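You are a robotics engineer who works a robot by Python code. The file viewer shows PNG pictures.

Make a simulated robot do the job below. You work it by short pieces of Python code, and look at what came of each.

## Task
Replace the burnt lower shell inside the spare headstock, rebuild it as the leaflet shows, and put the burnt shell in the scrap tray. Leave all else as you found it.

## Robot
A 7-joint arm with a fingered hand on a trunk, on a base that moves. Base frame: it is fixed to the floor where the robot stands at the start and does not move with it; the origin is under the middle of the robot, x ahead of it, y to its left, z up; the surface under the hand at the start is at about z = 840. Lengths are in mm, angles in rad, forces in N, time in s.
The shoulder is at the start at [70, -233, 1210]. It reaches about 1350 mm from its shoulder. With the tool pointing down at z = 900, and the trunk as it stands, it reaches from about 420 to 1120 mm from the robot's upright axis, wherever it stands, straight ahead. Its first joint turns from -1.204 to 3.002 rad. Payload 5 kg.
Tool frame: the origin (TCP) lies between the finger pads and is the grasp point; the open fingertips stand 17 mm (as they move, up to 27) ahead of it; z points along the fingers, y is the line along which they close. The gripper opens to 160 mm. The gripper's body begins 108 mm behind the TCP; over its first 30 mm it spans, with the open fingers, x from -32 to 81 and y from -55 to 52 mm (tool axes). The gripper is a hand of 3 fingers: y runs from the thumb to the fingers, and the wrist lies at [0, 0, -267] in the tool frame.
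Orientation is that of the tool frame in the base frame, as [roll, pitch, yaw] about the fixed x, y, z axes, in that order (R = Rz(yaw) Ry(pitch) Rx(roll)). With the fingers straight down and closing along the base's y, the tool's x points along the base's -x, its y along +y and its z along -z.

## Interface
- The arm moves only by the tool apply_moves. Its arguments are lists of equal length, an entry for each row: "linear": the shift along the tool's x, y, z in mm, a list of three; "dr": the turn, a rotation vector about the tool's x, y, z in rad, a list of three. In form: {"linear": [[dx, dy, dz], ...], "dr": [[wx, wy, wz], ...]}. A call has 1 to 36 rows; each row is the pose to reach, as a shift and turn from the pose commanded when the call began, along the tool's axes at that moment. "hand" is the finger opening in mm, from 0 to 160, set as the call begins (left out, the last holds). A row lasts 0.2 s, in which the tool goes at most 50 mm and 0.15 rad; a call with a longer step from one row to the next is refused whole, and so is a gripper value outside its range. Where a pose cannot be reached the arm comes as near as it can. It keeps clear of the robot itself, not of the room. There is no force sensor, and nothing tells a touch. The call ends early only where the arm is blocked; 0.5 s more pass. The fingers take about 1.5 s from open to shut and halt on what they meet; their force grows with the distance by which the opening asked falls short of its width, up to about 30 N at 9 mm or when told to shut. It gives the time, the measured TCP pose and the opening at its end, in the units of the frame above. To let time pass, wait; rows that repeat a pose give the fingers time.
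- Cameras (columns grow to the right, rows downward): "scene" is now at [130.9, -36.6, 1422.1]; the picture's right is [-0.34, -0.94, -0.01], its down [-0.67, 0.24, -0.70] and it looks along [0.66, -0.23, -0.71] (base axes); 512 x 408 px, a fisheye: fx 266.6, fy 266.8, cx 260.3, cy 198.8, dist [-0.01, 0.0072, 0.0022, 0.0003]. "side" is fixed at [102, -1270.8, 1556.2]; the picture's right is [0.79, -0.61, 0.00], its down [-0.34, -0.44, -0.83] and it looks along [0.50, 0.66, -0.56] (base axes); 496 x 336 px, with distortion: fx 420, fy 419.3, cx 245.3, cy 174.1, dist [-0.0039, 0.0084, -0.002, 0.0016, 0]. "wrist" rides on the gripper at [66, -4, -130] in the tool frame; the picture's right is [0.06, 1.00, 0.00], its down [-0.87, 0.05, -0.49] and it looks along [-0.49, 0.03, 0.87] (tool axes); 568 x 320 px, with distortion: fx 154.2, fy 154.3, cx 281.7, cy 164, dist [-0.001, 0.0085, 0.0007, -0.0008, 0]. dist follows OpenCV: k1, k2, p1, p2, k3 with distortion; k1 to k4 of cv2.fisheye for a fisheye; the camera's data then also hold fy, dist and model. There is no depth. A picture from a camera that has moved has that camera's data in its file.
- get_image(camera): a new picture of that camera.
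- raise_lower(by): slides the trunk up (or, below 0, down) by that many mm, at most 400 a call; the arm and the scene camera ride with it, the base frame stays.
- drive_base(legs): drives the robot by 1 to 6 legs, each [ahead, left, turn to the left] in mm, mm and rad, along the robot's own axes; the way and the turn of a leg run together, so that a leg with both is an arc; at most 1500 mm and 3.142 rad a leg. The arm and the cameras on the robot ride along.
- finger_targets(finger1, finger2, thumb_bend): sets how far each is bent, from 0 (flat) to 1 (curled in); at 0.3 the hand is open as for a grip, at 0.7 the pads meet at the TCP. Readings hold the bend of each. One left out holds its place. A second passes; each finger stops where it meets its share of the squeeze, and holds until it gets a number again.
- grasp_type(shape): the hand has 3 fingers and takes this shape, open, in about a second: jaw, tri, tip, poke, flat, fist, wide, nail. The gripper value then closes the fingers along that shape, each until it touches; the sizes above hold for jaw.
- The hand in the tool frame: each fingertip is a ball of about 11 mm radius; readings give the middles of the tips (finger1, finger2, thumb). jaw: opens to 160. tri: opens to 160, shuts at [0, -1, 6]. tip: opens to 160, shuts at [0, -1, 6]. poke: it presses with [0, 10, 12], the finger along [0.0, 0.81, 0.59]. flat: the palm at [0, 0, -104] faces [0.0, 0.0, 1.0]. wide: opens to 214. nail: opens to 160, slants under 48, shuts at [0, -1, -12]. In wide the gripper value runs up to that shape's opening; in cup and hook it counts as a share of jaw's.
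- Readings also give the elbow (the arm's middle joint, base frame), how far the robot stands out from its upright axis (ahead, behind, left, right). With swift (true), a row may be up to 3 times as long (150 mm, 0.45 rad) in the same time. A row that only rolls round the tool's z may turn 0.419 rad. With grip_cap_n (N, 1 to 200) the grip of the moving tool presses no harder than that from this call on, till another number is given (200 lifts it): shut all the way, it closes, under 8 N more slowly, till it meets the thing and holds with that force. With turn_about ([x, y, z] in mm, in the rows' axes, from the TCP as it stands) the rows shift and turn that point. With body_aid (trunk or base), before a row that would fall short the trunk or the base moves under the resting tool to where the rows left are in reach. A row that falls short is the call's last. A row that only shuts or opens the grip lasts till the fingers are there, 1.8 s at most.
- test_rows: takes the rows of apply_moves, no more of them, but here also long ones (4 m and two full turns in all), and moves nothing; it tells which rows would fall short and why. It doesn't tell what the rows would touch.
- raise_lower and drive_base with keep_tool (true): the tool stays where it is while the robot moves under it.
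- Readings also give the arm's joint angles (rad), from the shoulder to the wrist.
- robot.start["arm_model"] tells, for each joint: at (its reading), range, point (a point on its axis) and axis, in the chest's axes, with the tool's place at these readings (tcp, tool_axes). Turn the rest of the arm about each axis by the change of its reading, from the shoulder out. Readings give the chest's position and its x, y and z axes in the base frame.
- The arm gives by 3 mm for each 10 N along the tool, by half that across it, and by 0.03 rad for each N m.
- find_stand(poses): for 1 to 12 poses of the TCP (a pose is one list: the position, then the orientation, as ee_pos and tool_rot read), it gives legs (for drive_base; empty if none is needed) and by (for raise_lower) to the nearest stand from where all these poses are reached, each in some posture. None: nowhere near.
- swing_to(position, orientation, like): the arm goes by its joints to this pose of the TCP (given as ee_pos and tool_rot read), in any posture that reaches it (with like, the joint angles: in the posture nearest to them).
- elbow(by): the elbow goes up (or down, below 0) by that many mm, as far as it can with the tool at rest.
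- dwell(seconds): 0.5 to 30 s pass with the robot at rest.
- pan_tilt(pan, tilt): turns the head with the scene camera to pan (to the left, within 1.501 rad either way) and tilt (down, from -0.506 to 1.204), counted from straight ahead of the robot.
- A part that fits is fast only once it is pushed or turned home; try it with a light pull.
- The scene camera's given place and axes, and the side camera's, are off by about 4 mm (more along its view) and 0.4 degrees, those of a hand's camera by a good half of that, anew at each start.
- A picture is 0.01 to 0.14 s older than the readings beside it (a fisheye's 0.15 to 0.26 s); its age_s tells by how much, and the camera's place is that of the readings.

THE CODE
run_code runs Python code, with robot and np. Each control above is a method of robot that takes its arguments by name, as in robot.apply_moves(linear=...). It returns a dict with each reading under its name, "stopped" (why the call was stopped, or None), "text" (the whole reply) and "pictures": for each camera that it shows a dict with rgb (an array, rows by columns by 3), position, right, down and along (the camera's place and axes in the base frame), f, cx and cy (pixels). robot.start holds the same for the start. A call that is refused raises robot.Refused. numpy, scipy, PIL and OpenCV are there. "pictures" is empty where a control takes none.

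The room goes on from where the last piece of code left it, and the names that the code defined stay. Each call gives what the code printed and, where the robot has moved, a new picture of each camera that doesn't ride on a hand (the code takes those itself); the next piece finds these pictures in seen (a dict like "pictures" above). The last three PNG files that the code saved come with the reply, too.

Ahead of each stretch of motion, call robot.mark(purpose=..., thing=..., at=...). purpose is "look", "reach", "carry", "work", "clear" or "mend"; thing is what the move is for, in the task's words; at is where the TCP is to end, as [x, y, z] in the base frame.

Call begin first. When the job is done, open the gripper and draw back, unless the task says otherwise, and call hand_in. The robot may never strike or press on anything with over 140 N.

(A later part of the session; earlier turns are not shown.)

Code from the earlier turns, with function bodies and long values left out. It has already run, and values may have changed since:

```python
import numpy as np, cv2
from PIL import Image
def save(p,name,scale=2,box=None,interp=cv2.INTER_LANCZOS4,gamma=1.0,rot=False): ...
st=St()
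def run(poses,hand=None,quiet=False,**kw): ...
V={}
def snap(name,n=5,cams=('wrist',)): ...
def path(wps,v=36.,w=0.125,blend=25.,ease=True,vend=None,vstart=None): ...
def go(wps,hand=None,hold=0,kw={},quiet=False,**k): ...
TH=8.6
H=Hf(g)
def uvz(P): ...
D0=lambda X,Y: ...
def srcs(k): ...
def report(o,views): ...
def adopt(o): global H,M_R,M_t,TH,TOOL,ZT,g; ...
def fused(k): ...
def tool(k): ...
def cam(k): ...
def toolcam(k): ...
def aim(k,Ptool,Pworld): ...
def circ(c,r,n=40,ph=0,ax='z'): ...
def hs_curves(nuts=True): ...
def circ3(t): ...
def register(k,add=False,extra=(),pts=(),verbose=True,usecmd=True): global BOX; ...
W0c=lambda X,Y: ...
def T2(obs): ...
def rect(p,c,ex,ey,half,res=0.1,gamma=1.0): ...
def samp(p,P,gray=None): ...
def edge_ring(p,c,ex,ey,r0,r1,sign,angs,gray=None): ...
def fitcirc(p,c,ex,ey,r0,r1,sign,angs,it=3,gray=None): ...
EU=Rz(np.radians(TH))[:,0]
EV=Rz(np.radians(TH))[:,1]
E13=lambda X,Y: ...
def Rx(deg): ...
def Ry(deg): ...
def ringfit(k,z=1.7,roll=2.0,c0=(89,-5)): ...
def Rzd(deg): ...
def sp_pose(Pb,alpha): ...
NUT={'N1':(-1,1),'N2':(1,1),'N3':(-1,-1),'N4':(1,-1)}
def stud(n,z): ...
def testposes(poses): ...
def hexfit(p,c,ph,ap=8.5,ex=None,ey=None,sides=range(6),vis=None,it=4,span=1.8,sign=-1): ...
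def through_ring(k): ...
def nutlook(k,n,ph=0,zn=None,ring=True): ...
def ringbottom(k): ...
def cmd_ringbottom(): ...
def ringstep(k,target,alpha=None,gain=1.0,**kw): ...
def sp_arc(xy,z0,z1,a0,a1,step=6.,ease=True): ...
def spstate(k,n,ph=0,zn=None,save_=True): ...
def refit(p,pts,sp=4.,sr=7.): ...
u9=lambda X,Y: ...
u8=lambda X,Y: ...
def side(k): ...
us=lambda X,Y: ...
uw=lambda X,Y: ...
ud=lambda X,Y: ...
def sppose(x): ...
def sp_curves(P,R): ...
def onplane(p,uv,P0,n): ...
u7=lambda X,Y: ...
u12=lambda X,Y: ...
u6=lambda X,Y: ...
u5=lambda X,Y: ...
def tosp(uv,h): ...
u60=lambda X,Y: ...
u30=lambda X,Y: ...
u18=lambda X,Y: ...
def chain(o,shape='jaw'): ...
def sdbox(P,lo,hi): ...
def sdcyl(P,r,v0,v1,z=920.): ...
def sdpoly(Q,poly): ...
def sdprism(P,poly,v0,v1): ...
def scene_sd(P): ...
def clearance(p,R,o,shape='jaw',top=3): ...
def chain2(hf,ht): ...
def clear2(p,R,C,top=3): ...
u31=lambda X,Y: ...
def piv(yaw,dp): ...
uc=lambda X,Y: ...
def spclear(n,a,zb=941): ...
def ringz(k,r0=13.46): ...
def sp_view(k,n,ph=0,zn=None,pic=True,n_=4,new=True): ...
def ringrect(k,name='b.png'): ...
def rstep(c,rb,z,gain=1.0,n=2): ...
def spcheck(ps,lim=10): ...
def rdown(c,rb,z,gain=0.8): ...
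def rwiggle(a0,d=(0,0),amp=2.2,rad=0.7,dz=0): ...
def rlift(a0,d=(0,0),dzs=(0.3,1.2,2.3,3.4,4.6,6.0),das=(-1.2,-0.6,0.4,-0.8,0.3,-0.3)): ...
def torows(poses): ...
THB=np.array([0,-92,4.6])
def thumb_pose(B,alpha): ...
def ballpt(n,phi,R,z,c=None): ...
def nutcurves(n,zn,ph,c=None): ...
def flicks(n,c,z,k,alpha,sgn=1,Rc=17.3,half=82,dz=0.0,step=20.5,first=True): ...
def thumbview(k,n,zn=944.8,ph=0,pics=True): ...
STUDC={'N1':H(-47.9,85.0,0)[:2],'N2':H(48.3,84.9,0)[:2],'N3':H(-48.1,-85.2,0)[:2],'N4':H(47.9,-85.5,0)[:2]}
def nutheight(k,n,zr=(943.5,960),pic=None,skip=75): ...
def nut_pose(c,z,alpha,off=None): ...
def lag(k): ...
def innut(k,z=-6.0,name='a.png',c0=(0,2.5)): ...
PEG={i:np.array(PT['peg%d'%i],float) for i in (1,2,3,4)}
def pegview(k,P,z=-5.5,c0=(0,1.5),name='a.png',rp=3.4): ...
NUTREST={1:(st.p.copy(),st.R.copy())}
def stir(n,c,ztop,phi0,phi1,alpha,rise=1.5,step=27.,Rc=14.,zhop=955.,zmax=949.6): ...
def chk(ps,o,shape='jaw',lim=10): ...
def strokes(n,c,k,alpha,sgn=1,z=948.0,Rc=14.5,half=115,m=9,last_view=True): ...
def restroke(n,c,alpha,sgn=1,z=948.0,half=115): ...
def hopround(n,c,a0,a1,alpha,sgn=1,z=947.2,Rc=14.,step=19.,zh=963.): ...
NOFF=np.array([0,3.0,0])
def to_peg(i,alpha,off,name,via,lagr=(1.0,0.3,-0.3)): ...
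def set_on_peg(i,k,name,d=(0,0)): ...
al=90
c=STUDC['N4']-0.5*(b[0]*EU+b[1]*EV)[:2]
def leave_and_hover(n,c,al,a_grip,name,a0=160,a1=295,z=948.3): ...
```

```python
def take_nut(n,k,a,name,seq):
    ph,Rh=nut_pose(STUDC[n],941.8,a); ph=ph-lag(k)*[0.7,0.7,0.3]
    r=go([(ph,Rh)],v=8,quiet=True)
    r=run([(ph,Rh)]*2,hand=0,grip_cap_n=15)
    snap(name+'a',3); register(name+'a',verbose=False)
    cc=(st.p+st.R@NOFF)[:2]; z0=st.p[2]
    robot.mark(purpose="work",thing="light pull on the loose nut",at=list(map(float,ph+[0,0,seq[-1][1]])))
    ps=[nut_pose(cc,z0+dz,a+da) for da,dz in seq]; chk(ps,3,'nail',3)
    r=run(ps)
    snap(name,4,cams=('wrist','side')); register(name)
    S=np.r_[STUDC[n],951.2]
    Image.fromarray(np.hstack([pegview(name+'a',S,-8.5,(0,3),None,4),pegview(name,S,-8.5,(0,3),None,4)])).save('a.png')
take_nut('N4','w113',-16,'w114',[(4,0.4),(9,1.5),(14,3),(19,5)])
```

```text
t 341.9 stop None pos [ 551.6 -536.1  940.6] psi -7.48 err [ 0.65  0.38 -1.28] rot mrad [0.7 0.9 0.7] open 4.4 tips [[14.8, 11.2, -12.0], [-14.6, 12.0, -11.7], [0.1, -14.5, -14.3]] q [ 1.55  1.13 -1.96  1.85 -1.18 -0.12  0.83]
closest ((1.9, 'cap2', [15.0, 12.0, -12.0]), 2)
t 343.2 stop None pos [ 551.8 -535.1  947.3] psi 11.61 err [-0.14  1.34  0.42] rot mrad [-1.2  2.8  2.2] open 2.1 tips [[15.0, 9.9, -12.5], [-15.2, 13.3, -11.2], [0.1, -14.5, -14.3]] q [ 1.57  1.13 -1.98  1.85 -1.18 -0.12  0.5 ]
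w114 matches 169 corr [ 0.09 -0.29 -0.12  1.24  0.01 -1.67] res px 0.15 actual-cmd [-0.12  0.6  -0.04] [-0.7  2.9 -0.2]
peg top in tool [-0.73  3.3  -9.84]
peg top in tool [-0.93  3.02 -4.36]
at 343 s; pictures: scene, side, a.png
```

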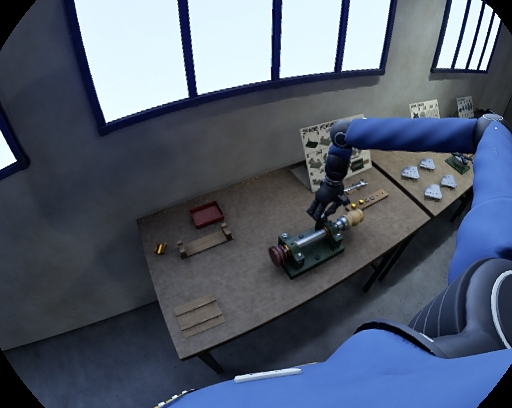

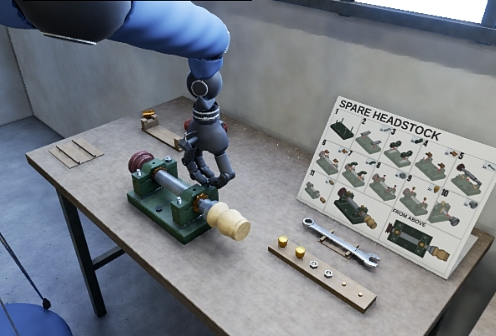

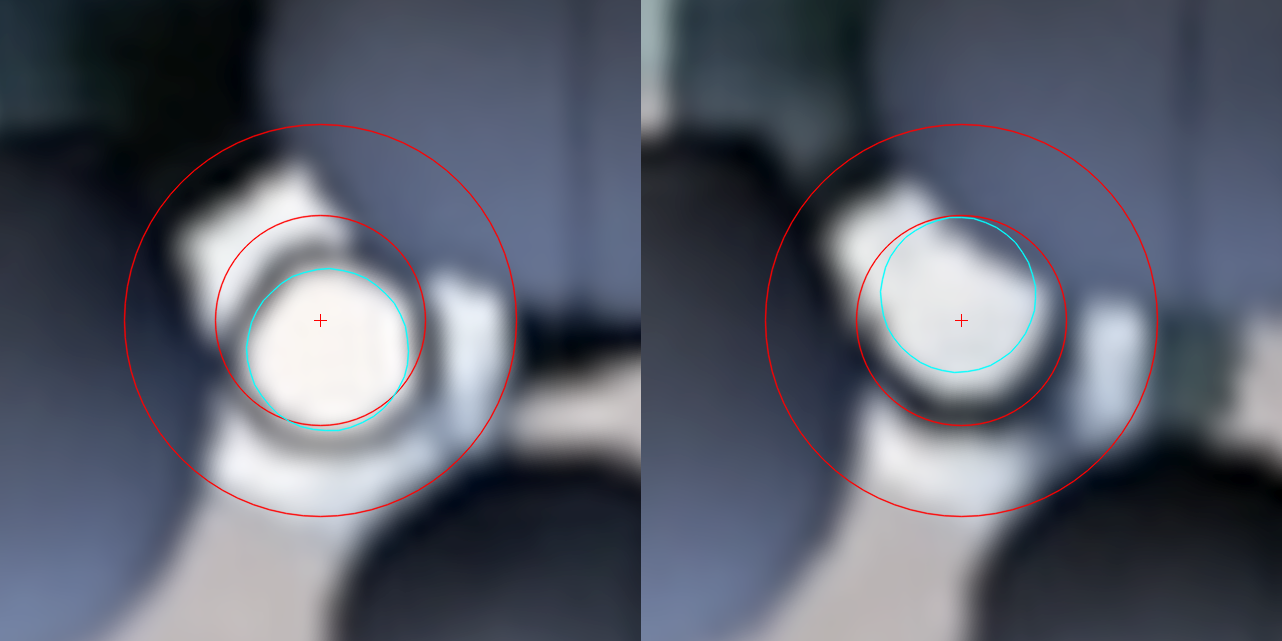

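```python
cc=(st.p+st.R@NOFF)[:2]; z0=st.p[2]
robot.mark(purpose="carry",thing="far front nut off its stud",at=list(map(float,st.p+[0,0,10])))
ps=[nut_pose(cc,z0+dz,a) for a,dz in ((8,1.2),(14,3),(21,6),(28,10))]; chk(ps,3,'nail',3)
r=run(ps,grip_cap_n=8)
snap('w115',4,cams=('wrist','side')); register('w115')
pegview('w115',np.r_[STUDC['N4'],951.2],-6.5,(0,2),'a.png',4);
```

```text
closest ((2.7, 'cap2', [15.0, 12.0, -12.0]), 0)
t 344.5 stop None pos [ 551.4 -535.8  958.2] psi 36.70 err [-1.72  0.12  1.32] rot mrad [3.1 3.5 3.9] open 2.3 tips [[15.0, 9.9, -12.5], [-15.2, 13.3, -11.2], [0.1, -14.5, -14.3]] q [ 1.63  1.12 -2.03  1.86 -1.18 -0.09  0.07]
w115 matches 248 corr [ 0.22  0.5  -0.62  0.25  0.14  1.13] res px 0.19 actual-cmd [-1.2   0.37  0.02] [2.9 3.5 4.9]
peg top in tool [-1.88  2.13  5.71]
at 344 s; pictures: scene, side, a.png
```

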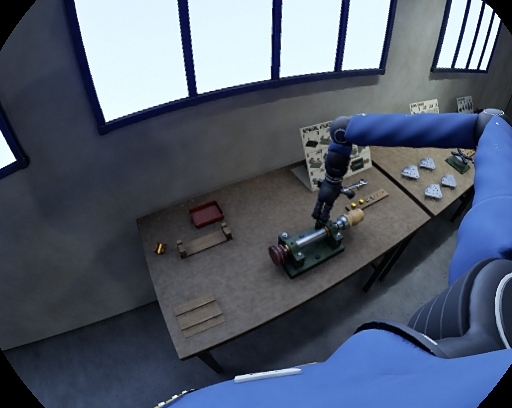

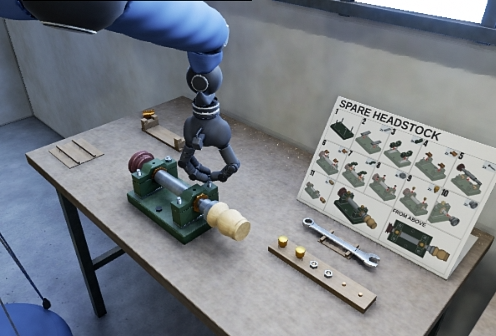

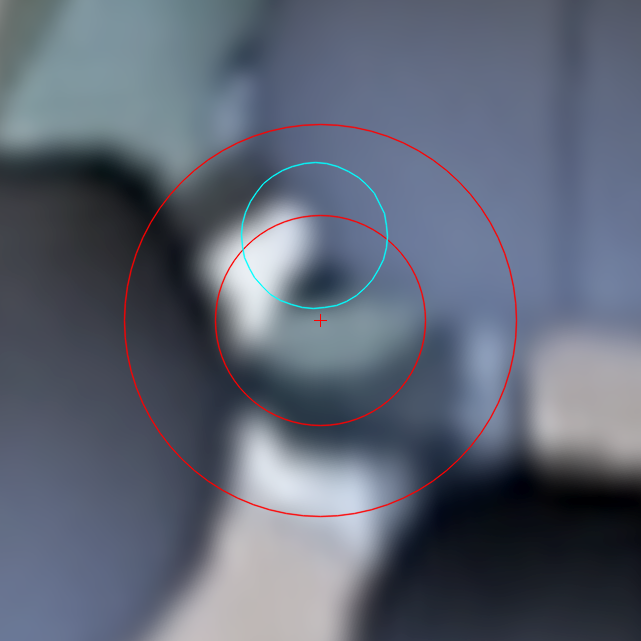

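```python
robot.mark(purpose="carry",thing="far front nut to the rack",at=list(map(float,nut_pose(PEG[3],858.5,90,(-1.7,3.1))[0])))
to_peg(3,90,(-1.7,3.1),'w116',[(H(72,-340,980),TH+80)])
```

```text
t 348.8 stop None pos [ 642.9 -914.6  866.9] psi 98.47 err [ 0.28  0.92 -0.9 ] rot mrad [ 0.8  1.7 -0.2] open 1.6 tips [[15.0, 9.9, -12.5], [-15.2, 13.3, -11.2], [-0.3, -14.4, -13.2]] q [ 1.46  1.02 -2.15  0.85 -0.99  0.36 -1.75]
w116 matches 163 corr [ 1.66  1.27 -1.02 -0.17 -0.13  0.47] res px 0.48 actual-cmd [ 1.3   1.3  -2.14] [0.4 1.8 0.3]
peg top in tool [-0.75  3.53  4.67]
at 349 s; pictures: scene, side, a.png, b.png
```

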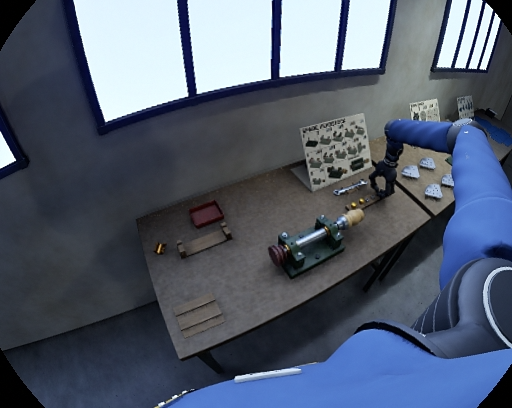

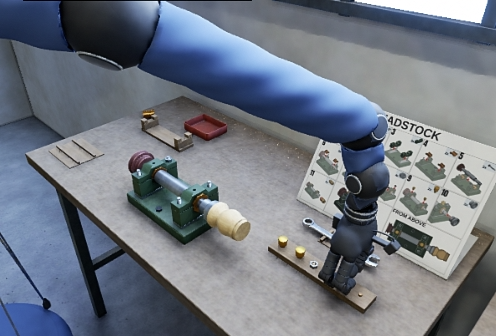

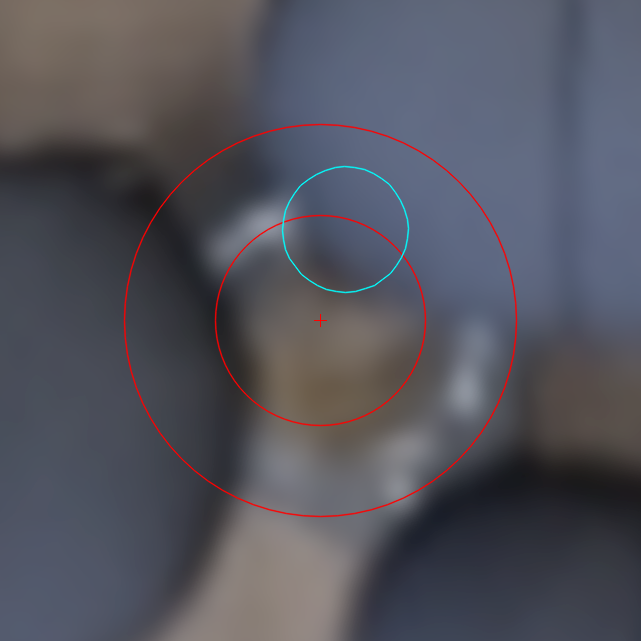

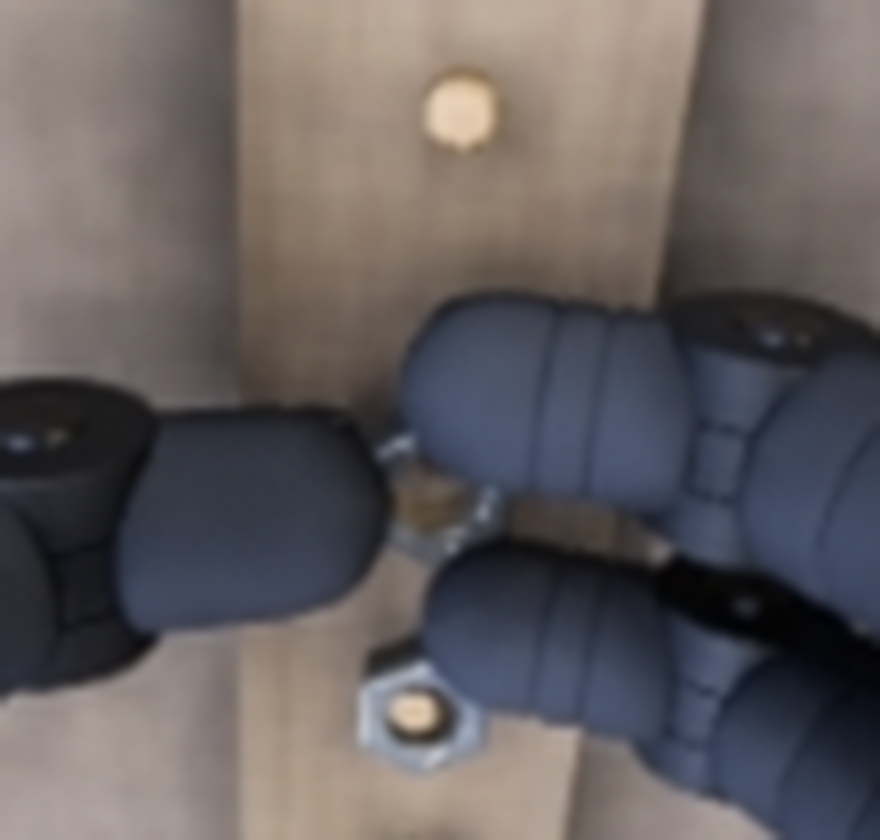

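```python
p=st.p+st.R@np.array([1.2,0.7,0]); 
def set_on_peg(i,k,name,d=(0,0)):
    p=st.p+[0,0,858.6-tool(k)[0][2]]+st.R@np.r_[d,0]; p1=np.r_[p[:2],st.p[2]-0.7]
    r=run([(p1,st.R),(p1*0.6+p*0.4,st.R),(p1*0.2+p*0.8,st.R),(p,st.R)],quiet=True)
    snap(name,3,cams=('wrist',)); register(name); i1=pegview(name,PEG[i],-6,(0,1.8),name='a.png')
    NUTREST[i]=(st.p.copy(),st.R.copy())
    robot.mark(purpose="clear",thing="nut on its peg",at=list(map(float,p+[0,0,60])))
    return run([(p+[0,0,z],st.R) for z in (0,1,8,25,55)],hand=18,grip_cap_n=10)
r=set_on_peg(3,'w116','w117',(1.2,0.7))
snap('w118',3,cams=('wrist','side')); save(V['w118'],'b.png',8,(230,80,340,205))
```

```text
w117 matches 151 corr [1.05 0.88 0.12 0.04 0.17 0.07] res px 0.36 actual-cmd [ 0.77  1.47 -0.13] [1.1 2.  0.2]
peg top in tool [-1.71  2.34 -0.38]
t 352.3 stop None pos [ 642.4 -917.6  916.4] psi 98.47 err [ 0.3  -0.79  0.66] rot mrad [ 0.8  1.7 -0.2] open 18.1 tips [[14.5, 19.4, -11.9], [-15.0, 19.8, -12.3], [0.0, -20.2, -13.0]] q [ 1.54  1.06 -2.15  0.92 -1.07  0.33 -1.77]
at 352 s; pictures: scene, side, a.png, b.png
```

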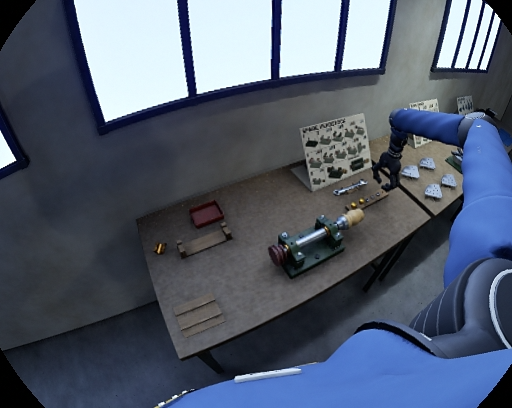

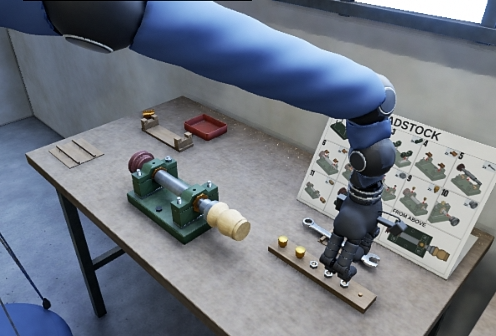

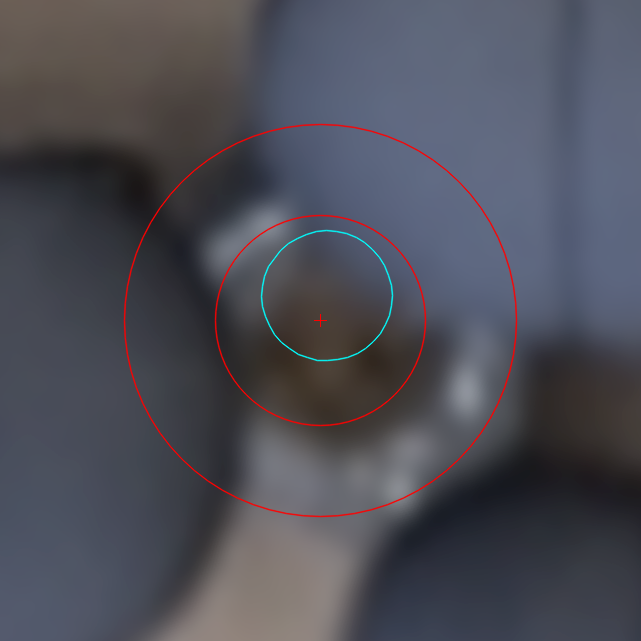

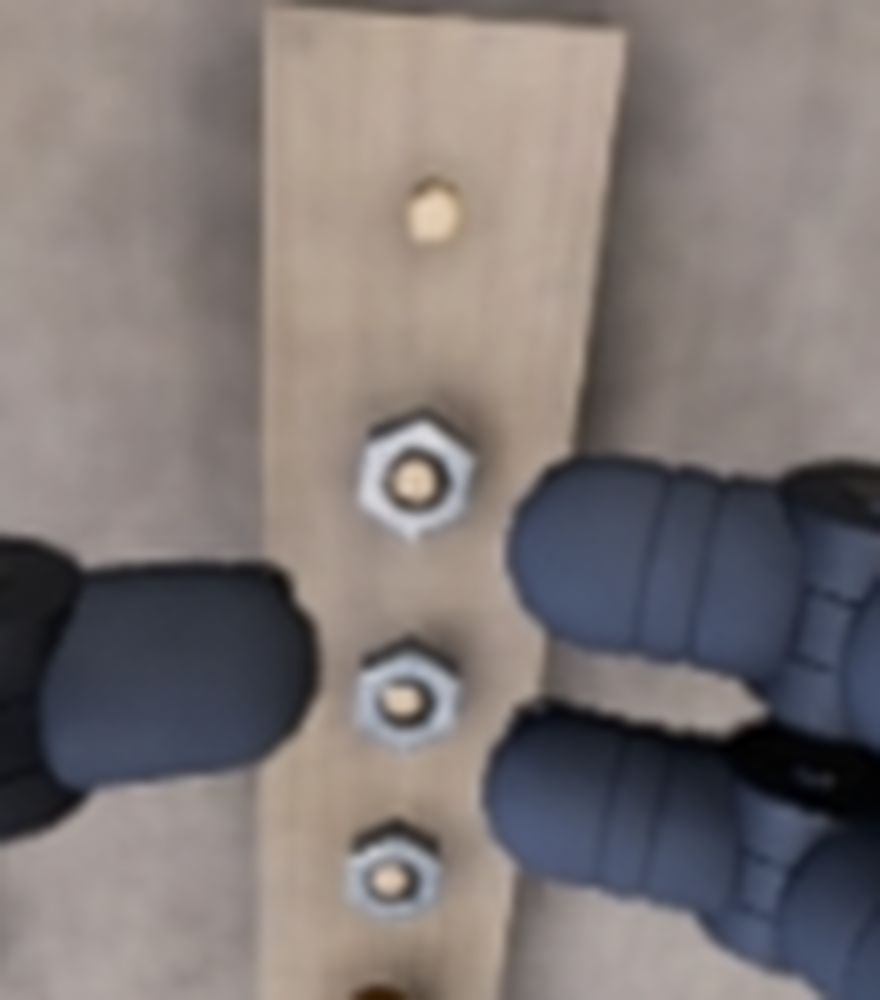

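```python
register('w118',verbose=False)
c_,rr,e=fitcirc(cam('w118'),np.r_[PEG[4][:2],861.5],EU,EV,2.0,5.5,-1,np.radians(np.arange(0,360,10))); print('peg4',c_,rr,c_-PEG[4])
al=90; c=STUDC['N2']
ph,Rh=thumb_pose(ballpt('N2',180+64,22,951.5,c),al)
robot.mark(purpose="reach",thing="far rear nut",at=list(map(float,ph)))
ps=path([(H(55,-400,985),Rh),(H(-30,-200,1010),Rh),(ph+[0,-20,45],Rh),(ph,Rh)],v=44,blend=30,vstart=[0.8],vend=[0.6,0.3,0.15,0.06])
chk(ps,160)
r=run(ps,hand=160)
i1=thumbview('w119','N2')
b=uvz(tool('w119')[0]+tool('w119')[1]@THB)-uvz(st.p+st.R@THB); print('lag',b)
c=STUDC['N2']-0.5*(b[0]*EU+b[1]*EV)[:2]
sp=[thumb_pose(ballpt('N2',180+66,18.5,948.2,c),al)]+hopround('N2',c,66,360+160,al,z=947.3-0.5*b[2])
robot.mark(purpose="work",thing="spin the far rear nut off its stud",at=list(map(float,sp[-1][0])))
r=run(sp)
i1=thumbview('w120','N2'); print(nutheight('w120','N2',pic='a.png'))
```

```text
peg4 [ 646.16 -953.33  861.5 ] 3.1995221921362584 [0.16 0.07 0.5 ]
closest ((1.9, 'cap1', [0.0, -92.0, 17.0]), 17)
t 356.9 stop None pos [ 430.4 -399.4  957.6] psi 98.47 err [ 0.61 -0.75  1.5 ] rot mrad [ 0.8  1.7 -0.2] open 158.6 tips [[14.6, 90.5, 5.9], [-15.4, 90.5, 6.1], [0.2, -92.3, 4.2]] q [ 1.62  1.06 -2.08  2.22 -1.18 -0.26 -0.61]
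w119 ball [ 38.   65.6 952.3] R 21.9 phi 243 cmd [ 38.7  65.1 951.5] thumb [0.2, -92.3, 4.2]
lag [-0.66  0.42  0.84]
t 362.4 stop None pos [ 452.  -379.5  951.2] psi 98.01 err [ 1.51  1.13 -0.28] rot mrad [ 0.2 -1.6 -8.2] open 159.6 tips [[14.6, 90.5, 5.9], [-15.4, 90.5, 6.1], [-0.8, -95.1, 4.0]] q [ 1.62  1.   -2.08  2.18 -1.17 -0.24 -0.59]
w120 ball [ 62.5  79.3 947. ] R 15.6 phi 338 cmd [ 61.8  79.9 946.9] thumb [-0.8, -95.1, 4.0]
(np.float64(946.9), np.float64(6.0), 82.1)
at 362 s; pictures: scene, side, a.png
```

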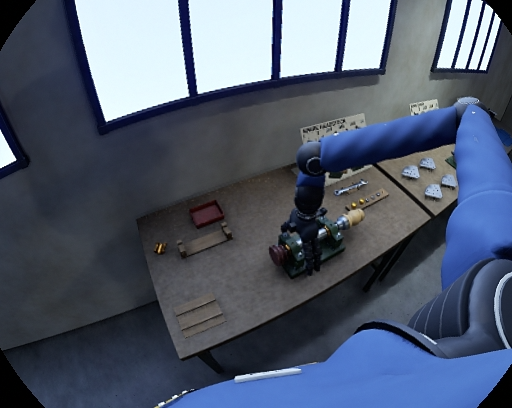

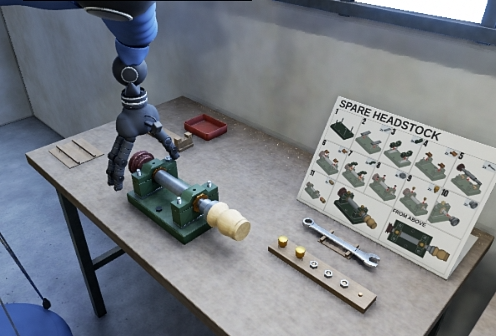

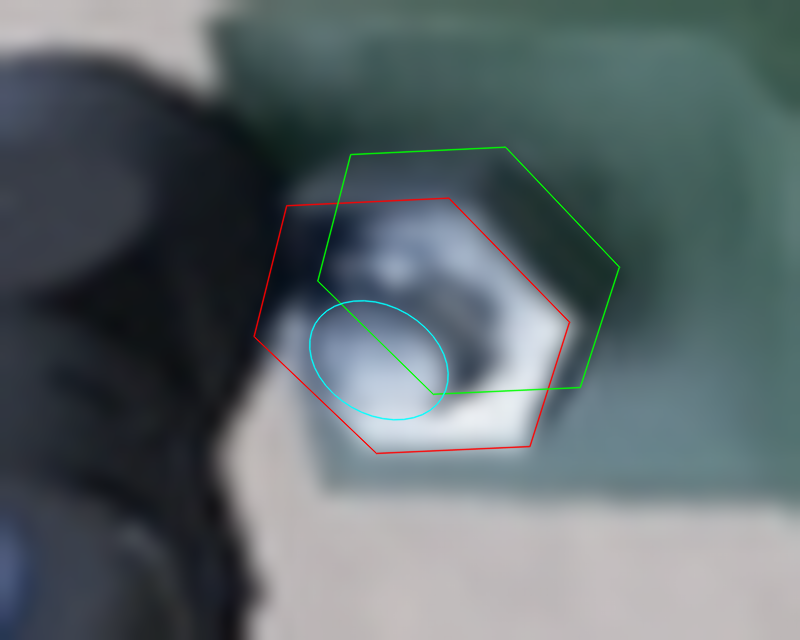

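```python
def ok_track(lim=5.):
    e=np.array(st.r['ee_pos'])-st.p; return np.linalg.norm(e)<lim and st.r['fingertips'][2][1]<-88
r=run(hopround('N2',c,160,720+160,al,z=947.6))
i1=thumbview('w121','N2'); print(nutheight('w121','N2',pic='a.png'))
if ok_track():
    r=run(hopround('N2',c,160,720+160,al,z=948.0))
    i1=thumbview('w122','N2'); print(nutheight('w122','N2',pic='b.png'))
```

```text
t 370.8 stop None pos [ 453.  -380.4  952. ] psi 97.90 err [ 2.51  0.23 -0.2 ] rot mrad [ -0.2   1.6 -10.2] open 159.2 tips [[14.6, 90.5, 5.9], [-15.4, 90.5, 6.1], [-0.3, -94.1, 3.4]] q [ 1.61  1.   -2.07  2.18 -1.17 -0.25 -0.58]
w121 ball [ 63.4  78.8 948.4] R 16.6 phi 338 cmd [ 61.8  79.9 947.6] thumb [-0.3, -94.1, 3.4]
(np.float64(948.7), np.float64(56.0), 83.4)
t 379.3 stop None pos [ 452.7 -379.5  952.4] psi 98.01 err [ 2.21  1.13 -0.2 ] rot mrad [ 2.1 -0.3 -8.2] open 159.6 tips [[14.6, 90.5, 5.9], [-15.4, 90.5, 6.1], [-0.3, -94.8, 3.9]] q [ 1.62  1.   -2.08  2.18 -1.17 -0.24 -0.58]
w122 ball [ 63.5  79.3 948.6] R 16.6 phi 340 cmd [ 61.8  79.9 948. ] thumb [-0.3, -94.8, 3.9]
(np.float64(950.5), np.float64(6.0), 67.2)
at 379 s; pictures: scene, side, a.png, b.png
```

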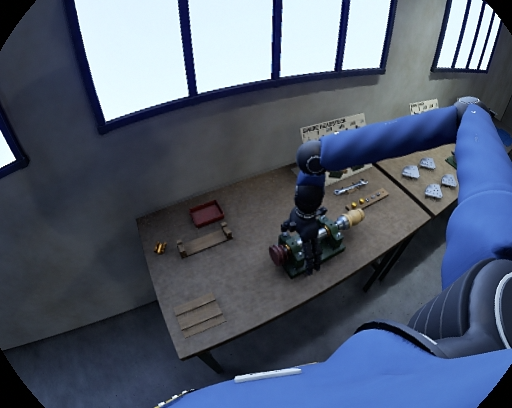

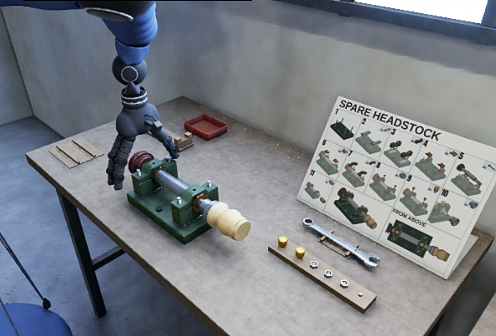

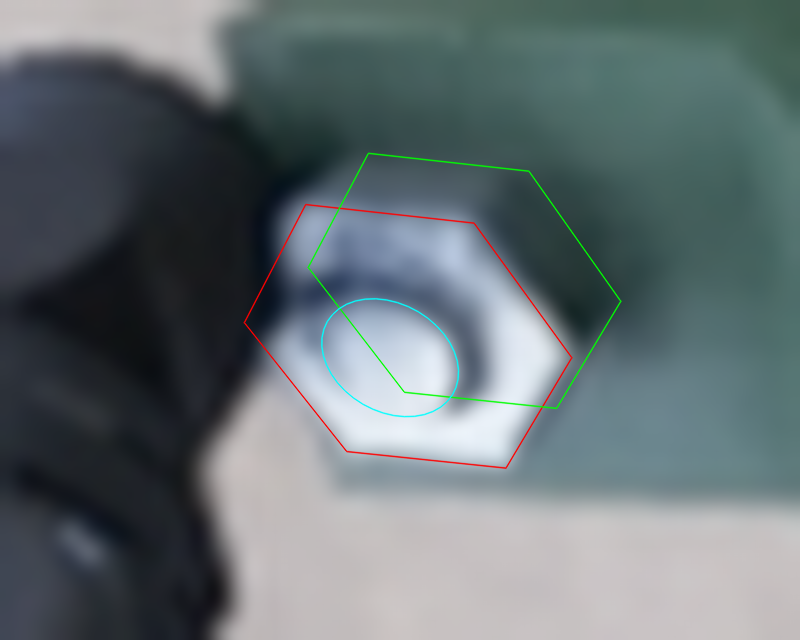

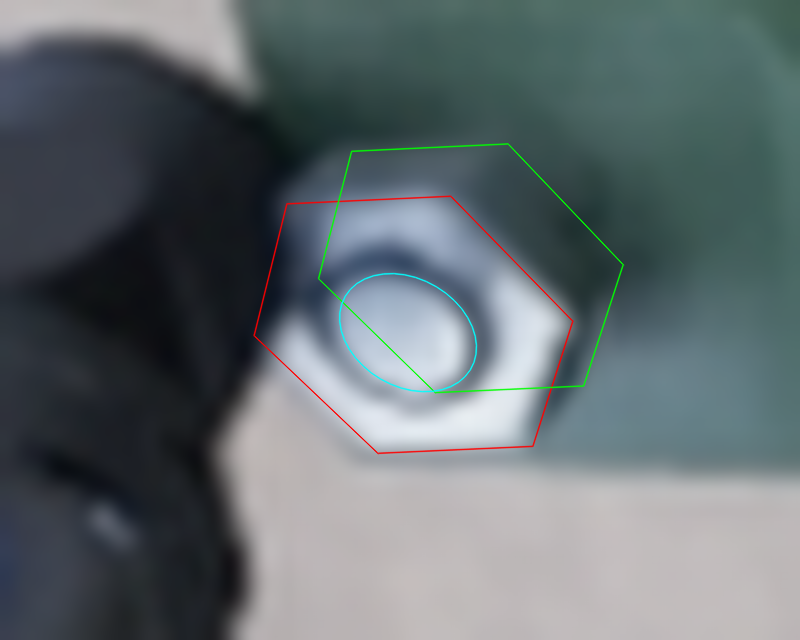

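```python
o=leave_and_hover('N2',c,90,-24,'w123',a1=295)
```

```text
t 385.7 stop None pos [ 526.4 -366.8  957.9] psi -15.33 err [-0.2   0.19 -0.1 ] rot mrad [2.9 4.4 3.3] open 20.1 tips [[14.9, 20.8, -11.6], [-14.9, 19.9, -11.8], [0.9, -22.3, -12.7]] q [ 1.56  0.93 -1.96  2.03 -1.22 -0.17  1.33]
w123 matches 242 corr [-0.54  0.48  0.25  0.05  0.78 -0.32] res px 0.17 actual-cmd [-0.67  0.7   0.17] [2.5 5.  2.5]
(np.float64(951.5), np.float64(50.0), 90.2)
at 386 s; pictures: scene, side, a.png, b.png
```

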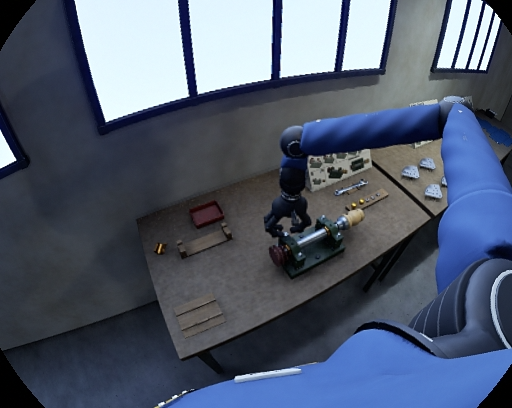

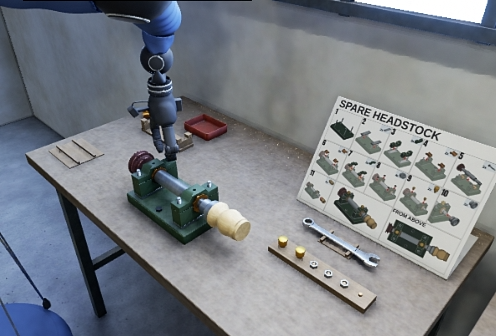

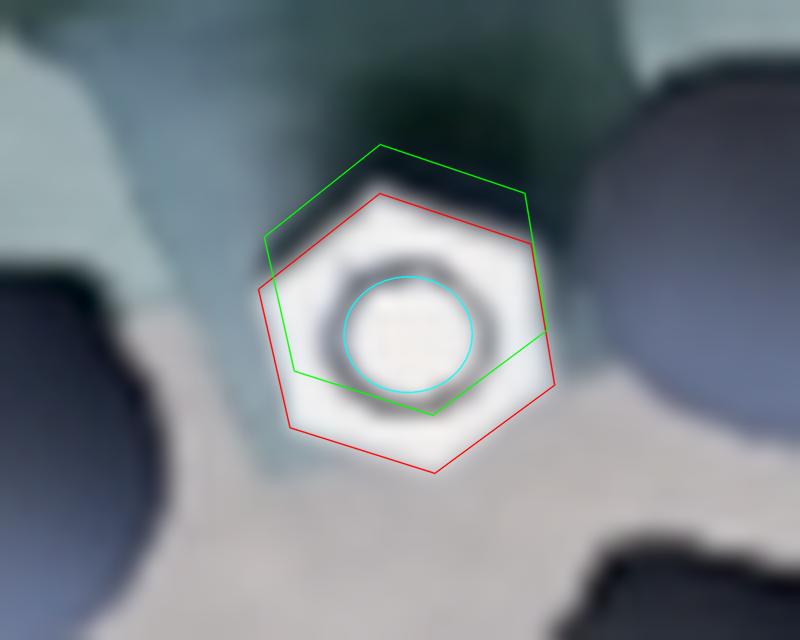

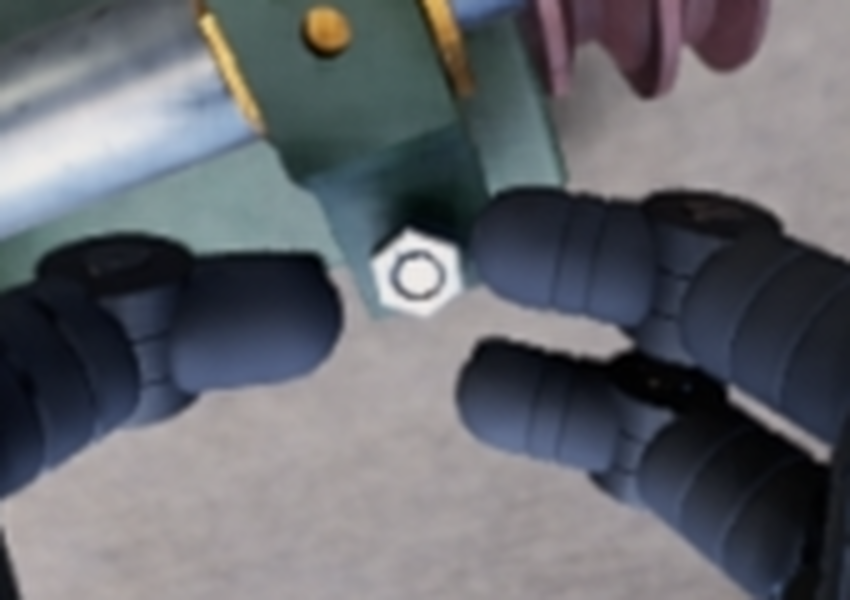

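```python
take_nut('N2','w123',-15,'w124',[(3,0.4),(7,1.5),(11,3),(15,5)])
```

```text
t 388.3 stop None pos [ 527.8 -366.2  941. ] psi -6.39 err [ 0.27  1.37 -0.75] rot mrad [ 1.4 -2.2  2.2] open 3.6 tips [[14.7, 11.3, -11.6], [-14.6, 12.2, -11.8], [0.2, -14.5, -14.3]] q [ 1.54  0.93 -1.97  2.01 -1.2  -0.2   1.16]
t 389.6 stop None pos [ 529.  -368.   946.1] psi 8.63 err [ 0.68 -0.44 -0.65] rot mrad [-0.   4.   2.6] open 3.3 tips [[14.7, 11.3, -11.6], [-14.9, 11.3, -10.8], [0.2, -14.5, -14.3]] q [ 1.59  0.92 -2.    2.02 -1.19 -0.17  0.92]
w124 matches 174 corr [-0.42  0.23  0.3   2.08 -0.34 -2.92] res px 0.13 actual-cmd [-0.22  0.11 -0.18] [ 2.6  4.  -1.3]
peg top in tool [  0.71   2.71 -10.06]
peg top in tool [ 0.21  3.42 -4.62]
at 390 s; pictures: scene, side, a.png
```

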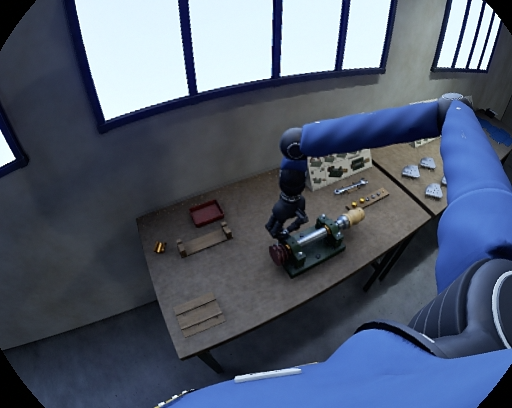

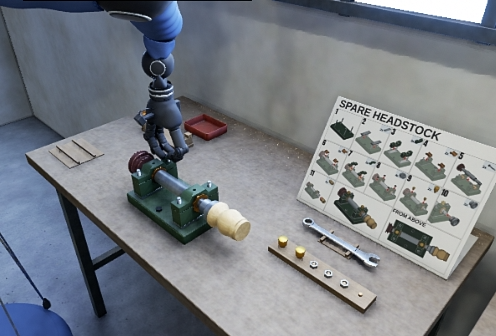

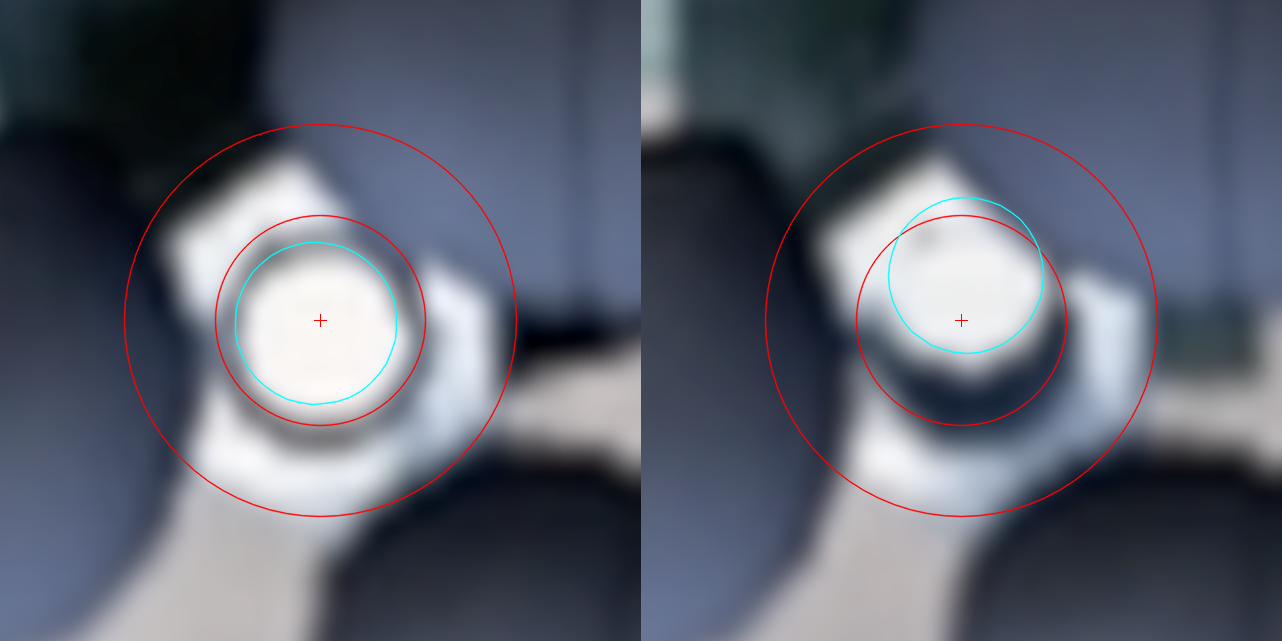

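```python
cc=(st.p+st.R@NOFF)[:2]; z0=st.p[2]
robot.mark(purpose="carry",thing="far rear nut to the rack",at=list(map(float,nut_pose(PEG[4],856.5,90,(0,3.2))[0])))
r=run([nut_pose(cc,z0+dz,a) for a,dz in ((2,1.5),(4,4),(6,9))],grip_cap_n=9)
snap('w125',3,cams=('wrist',)); register('w125',verbose=False); i1=pegview('w125',np.r_[STUDC['N2'],951.2],-9.5,(0,3),'c.png',4)
PEG[4]=np.array([646.1,-953.35,861.3])
if st.r['opening']>1.5:
    ph,Rh=nut_pose(PEG[4],865.5,90,(0,3.2)); ph=ph-np.array([1.0,0.9,-0.8])
    ps=path([(st.p+[0,0,35],st.R),(H(72,-380,985),TH+82),(ph+[0,0,50],Rh),(ph,Rh)],v=42,w=0.12,blend=25,vend=[0.65,0.35,0.16,0.06])
    chk(ps[2:],4,'nail',15); r=run(ps)
    snap('w126',4,cams=('wrist','side')); register('w126')
    pegview('w126',PEG[4],-9.5,(0,3)); save(V['w126'],'b.png',8,(230,100,340,205))
```

```text
t 390.6 stop None pos [ 528.  -367.7  955.5] psi 14.59 err [-0.62 -0.2  -0.25] rot mrad [ 0.1 -2.   1.9] open 2.2 tips [[15.0, 10.6, -11.9], [-14.9, 11.3, -10.8], [-0.2, -13.9, -13.3]] q [ 1.6   0.92 -2.    2.03 -1.2  -0.17  0.82]
peg top in tool [-0.2   3.66  4.42]
t 395.2 stop None pos [ 649.9 -954.5  864.3] psi 98.53 err [ 1.63 -0.72 -2.  ] rot mrad [0.5 3.7 0.8] open 2.5 tips [[15.0, 10.6, -11.9], [-15.1, 11.8, -11.3], [-0.2, -13.9, -13.3]] q [ 1.41  0.96 -2.14  0.66 -1.02  0.46 -1.85]
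w126 matches 149 corr [ 0.74 -0.67 -0.61  0.22 -0.65 -0.64] res px 0.36 actual-cmd [ 1.89 -0.94 -2.07] [ 1.5  3.1 -0.2]
peg top in tool [-1.95  3.8   2.94]
at 395 s; pictures: scene, side, c.png, a.png, b.png
```

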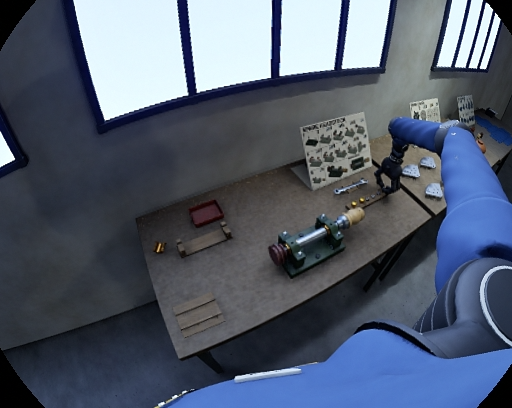

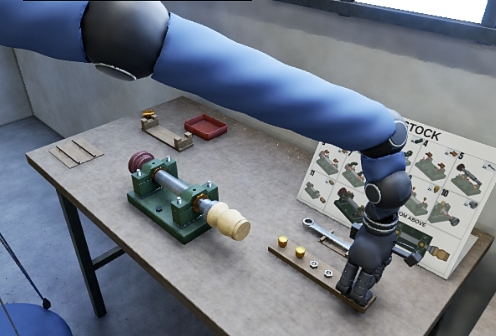

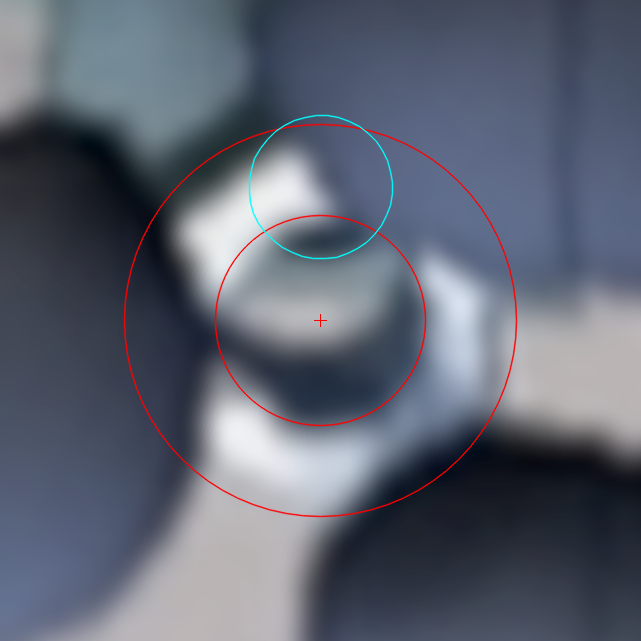

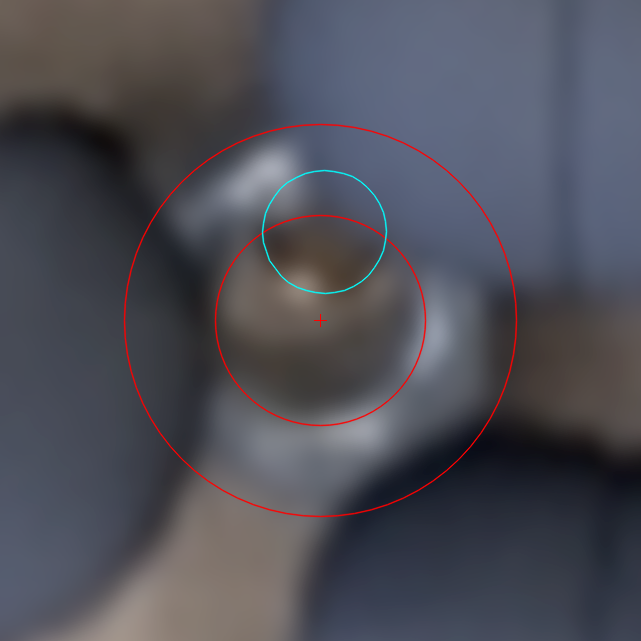

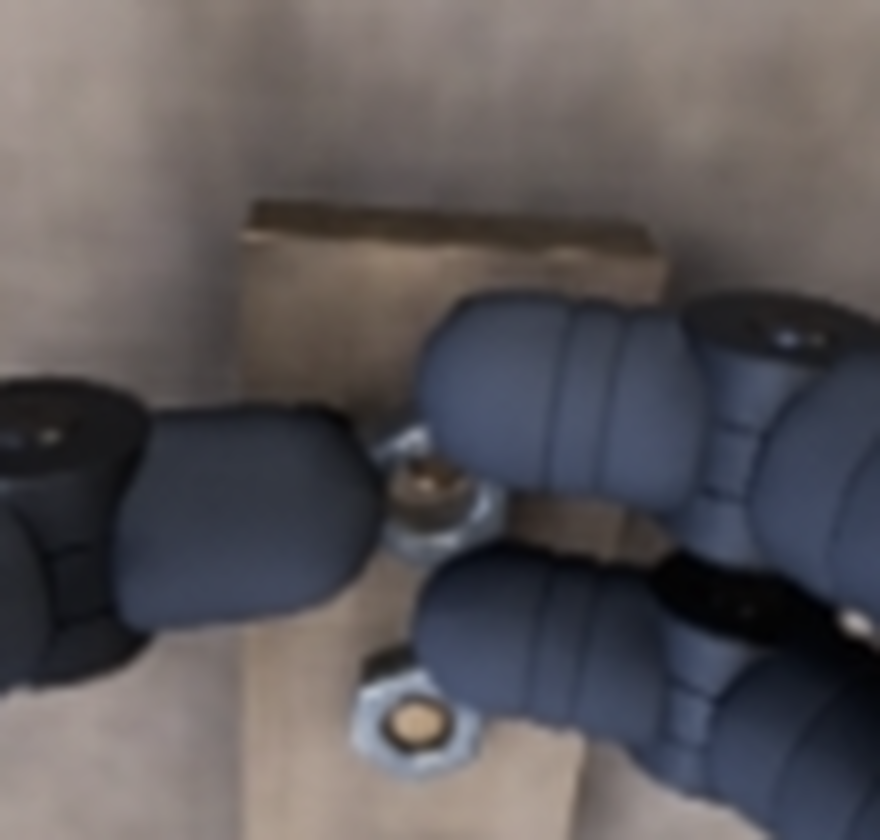

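```python
def set_on_peg(i,k,name,d=(0,0),z=858.6,zt=-6):
    p=st.p+[0,0,z-tool(k)[0][2]]+st.R@np.r_[d,0]; p1=np.r_[p[:2],st.p[2]-0.3]
    r=run([(p1,st.R),(p1*0.7+p*0.3,st.R),(p1*0.25+p*0.75,st.R),(p,st.R)],quiet=True)
    snap(name,3,cams=('wrist',)); register(name); i1=pegview(name,PEG[i],zt,(0,3),name='a.png')
    NUTREST[i]=(st.p.copy(),st.R.copy())
    robot.mark(purpose="clear",thing="nut on its peg",at=list(map(float,p+[0,0,60])))
    return run([(p+[0,0,z],st.R) for z in (0,1,8,25,55)],hand=18,grip_cap_n=10)
r=set_on_peg(4,'w126','w127',(-1.8,0.8),856.2,-9.5)
snap('w128',3,cams=('wrist','side')); register('w128'); save(V['w128'],'b.png',8,(230,80,340,205))
```

```text
w127 matches 135 corr [ 0.91  0.19 -1.18  0.87 -0.74 -0.92] res px 0.46 actual-cmd [ 1.91 -0.13 -1.05] [ 0.4  2.  -0.6]
peg top in tool [ 0.65  3.15 -4.07]
t 399.3 stop None pos [ 647.9 -951.7  913.9] psi 98.53 err [0.69 0.42 0.63] rot mrad [0.5 3.7 0.8] open 17.2 tips [[14.9, 20.5, -11.8], [-14.4, 20.5, -11.1], [0.5, -21.0, -13.5]] q [ 1.51  1.01 -2.14  0.76 -1.09  0.4  -1.86]
w128 matches 226 corr [ 0.34  0.71  0.22 -0.71 -0.8  -0.65] res px 0.32 actual-cmd [1.06 0.96 0.01] [-1.6  1.8  0.8]
at 399 s; pictures: scene, side, a.png, b.png
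```

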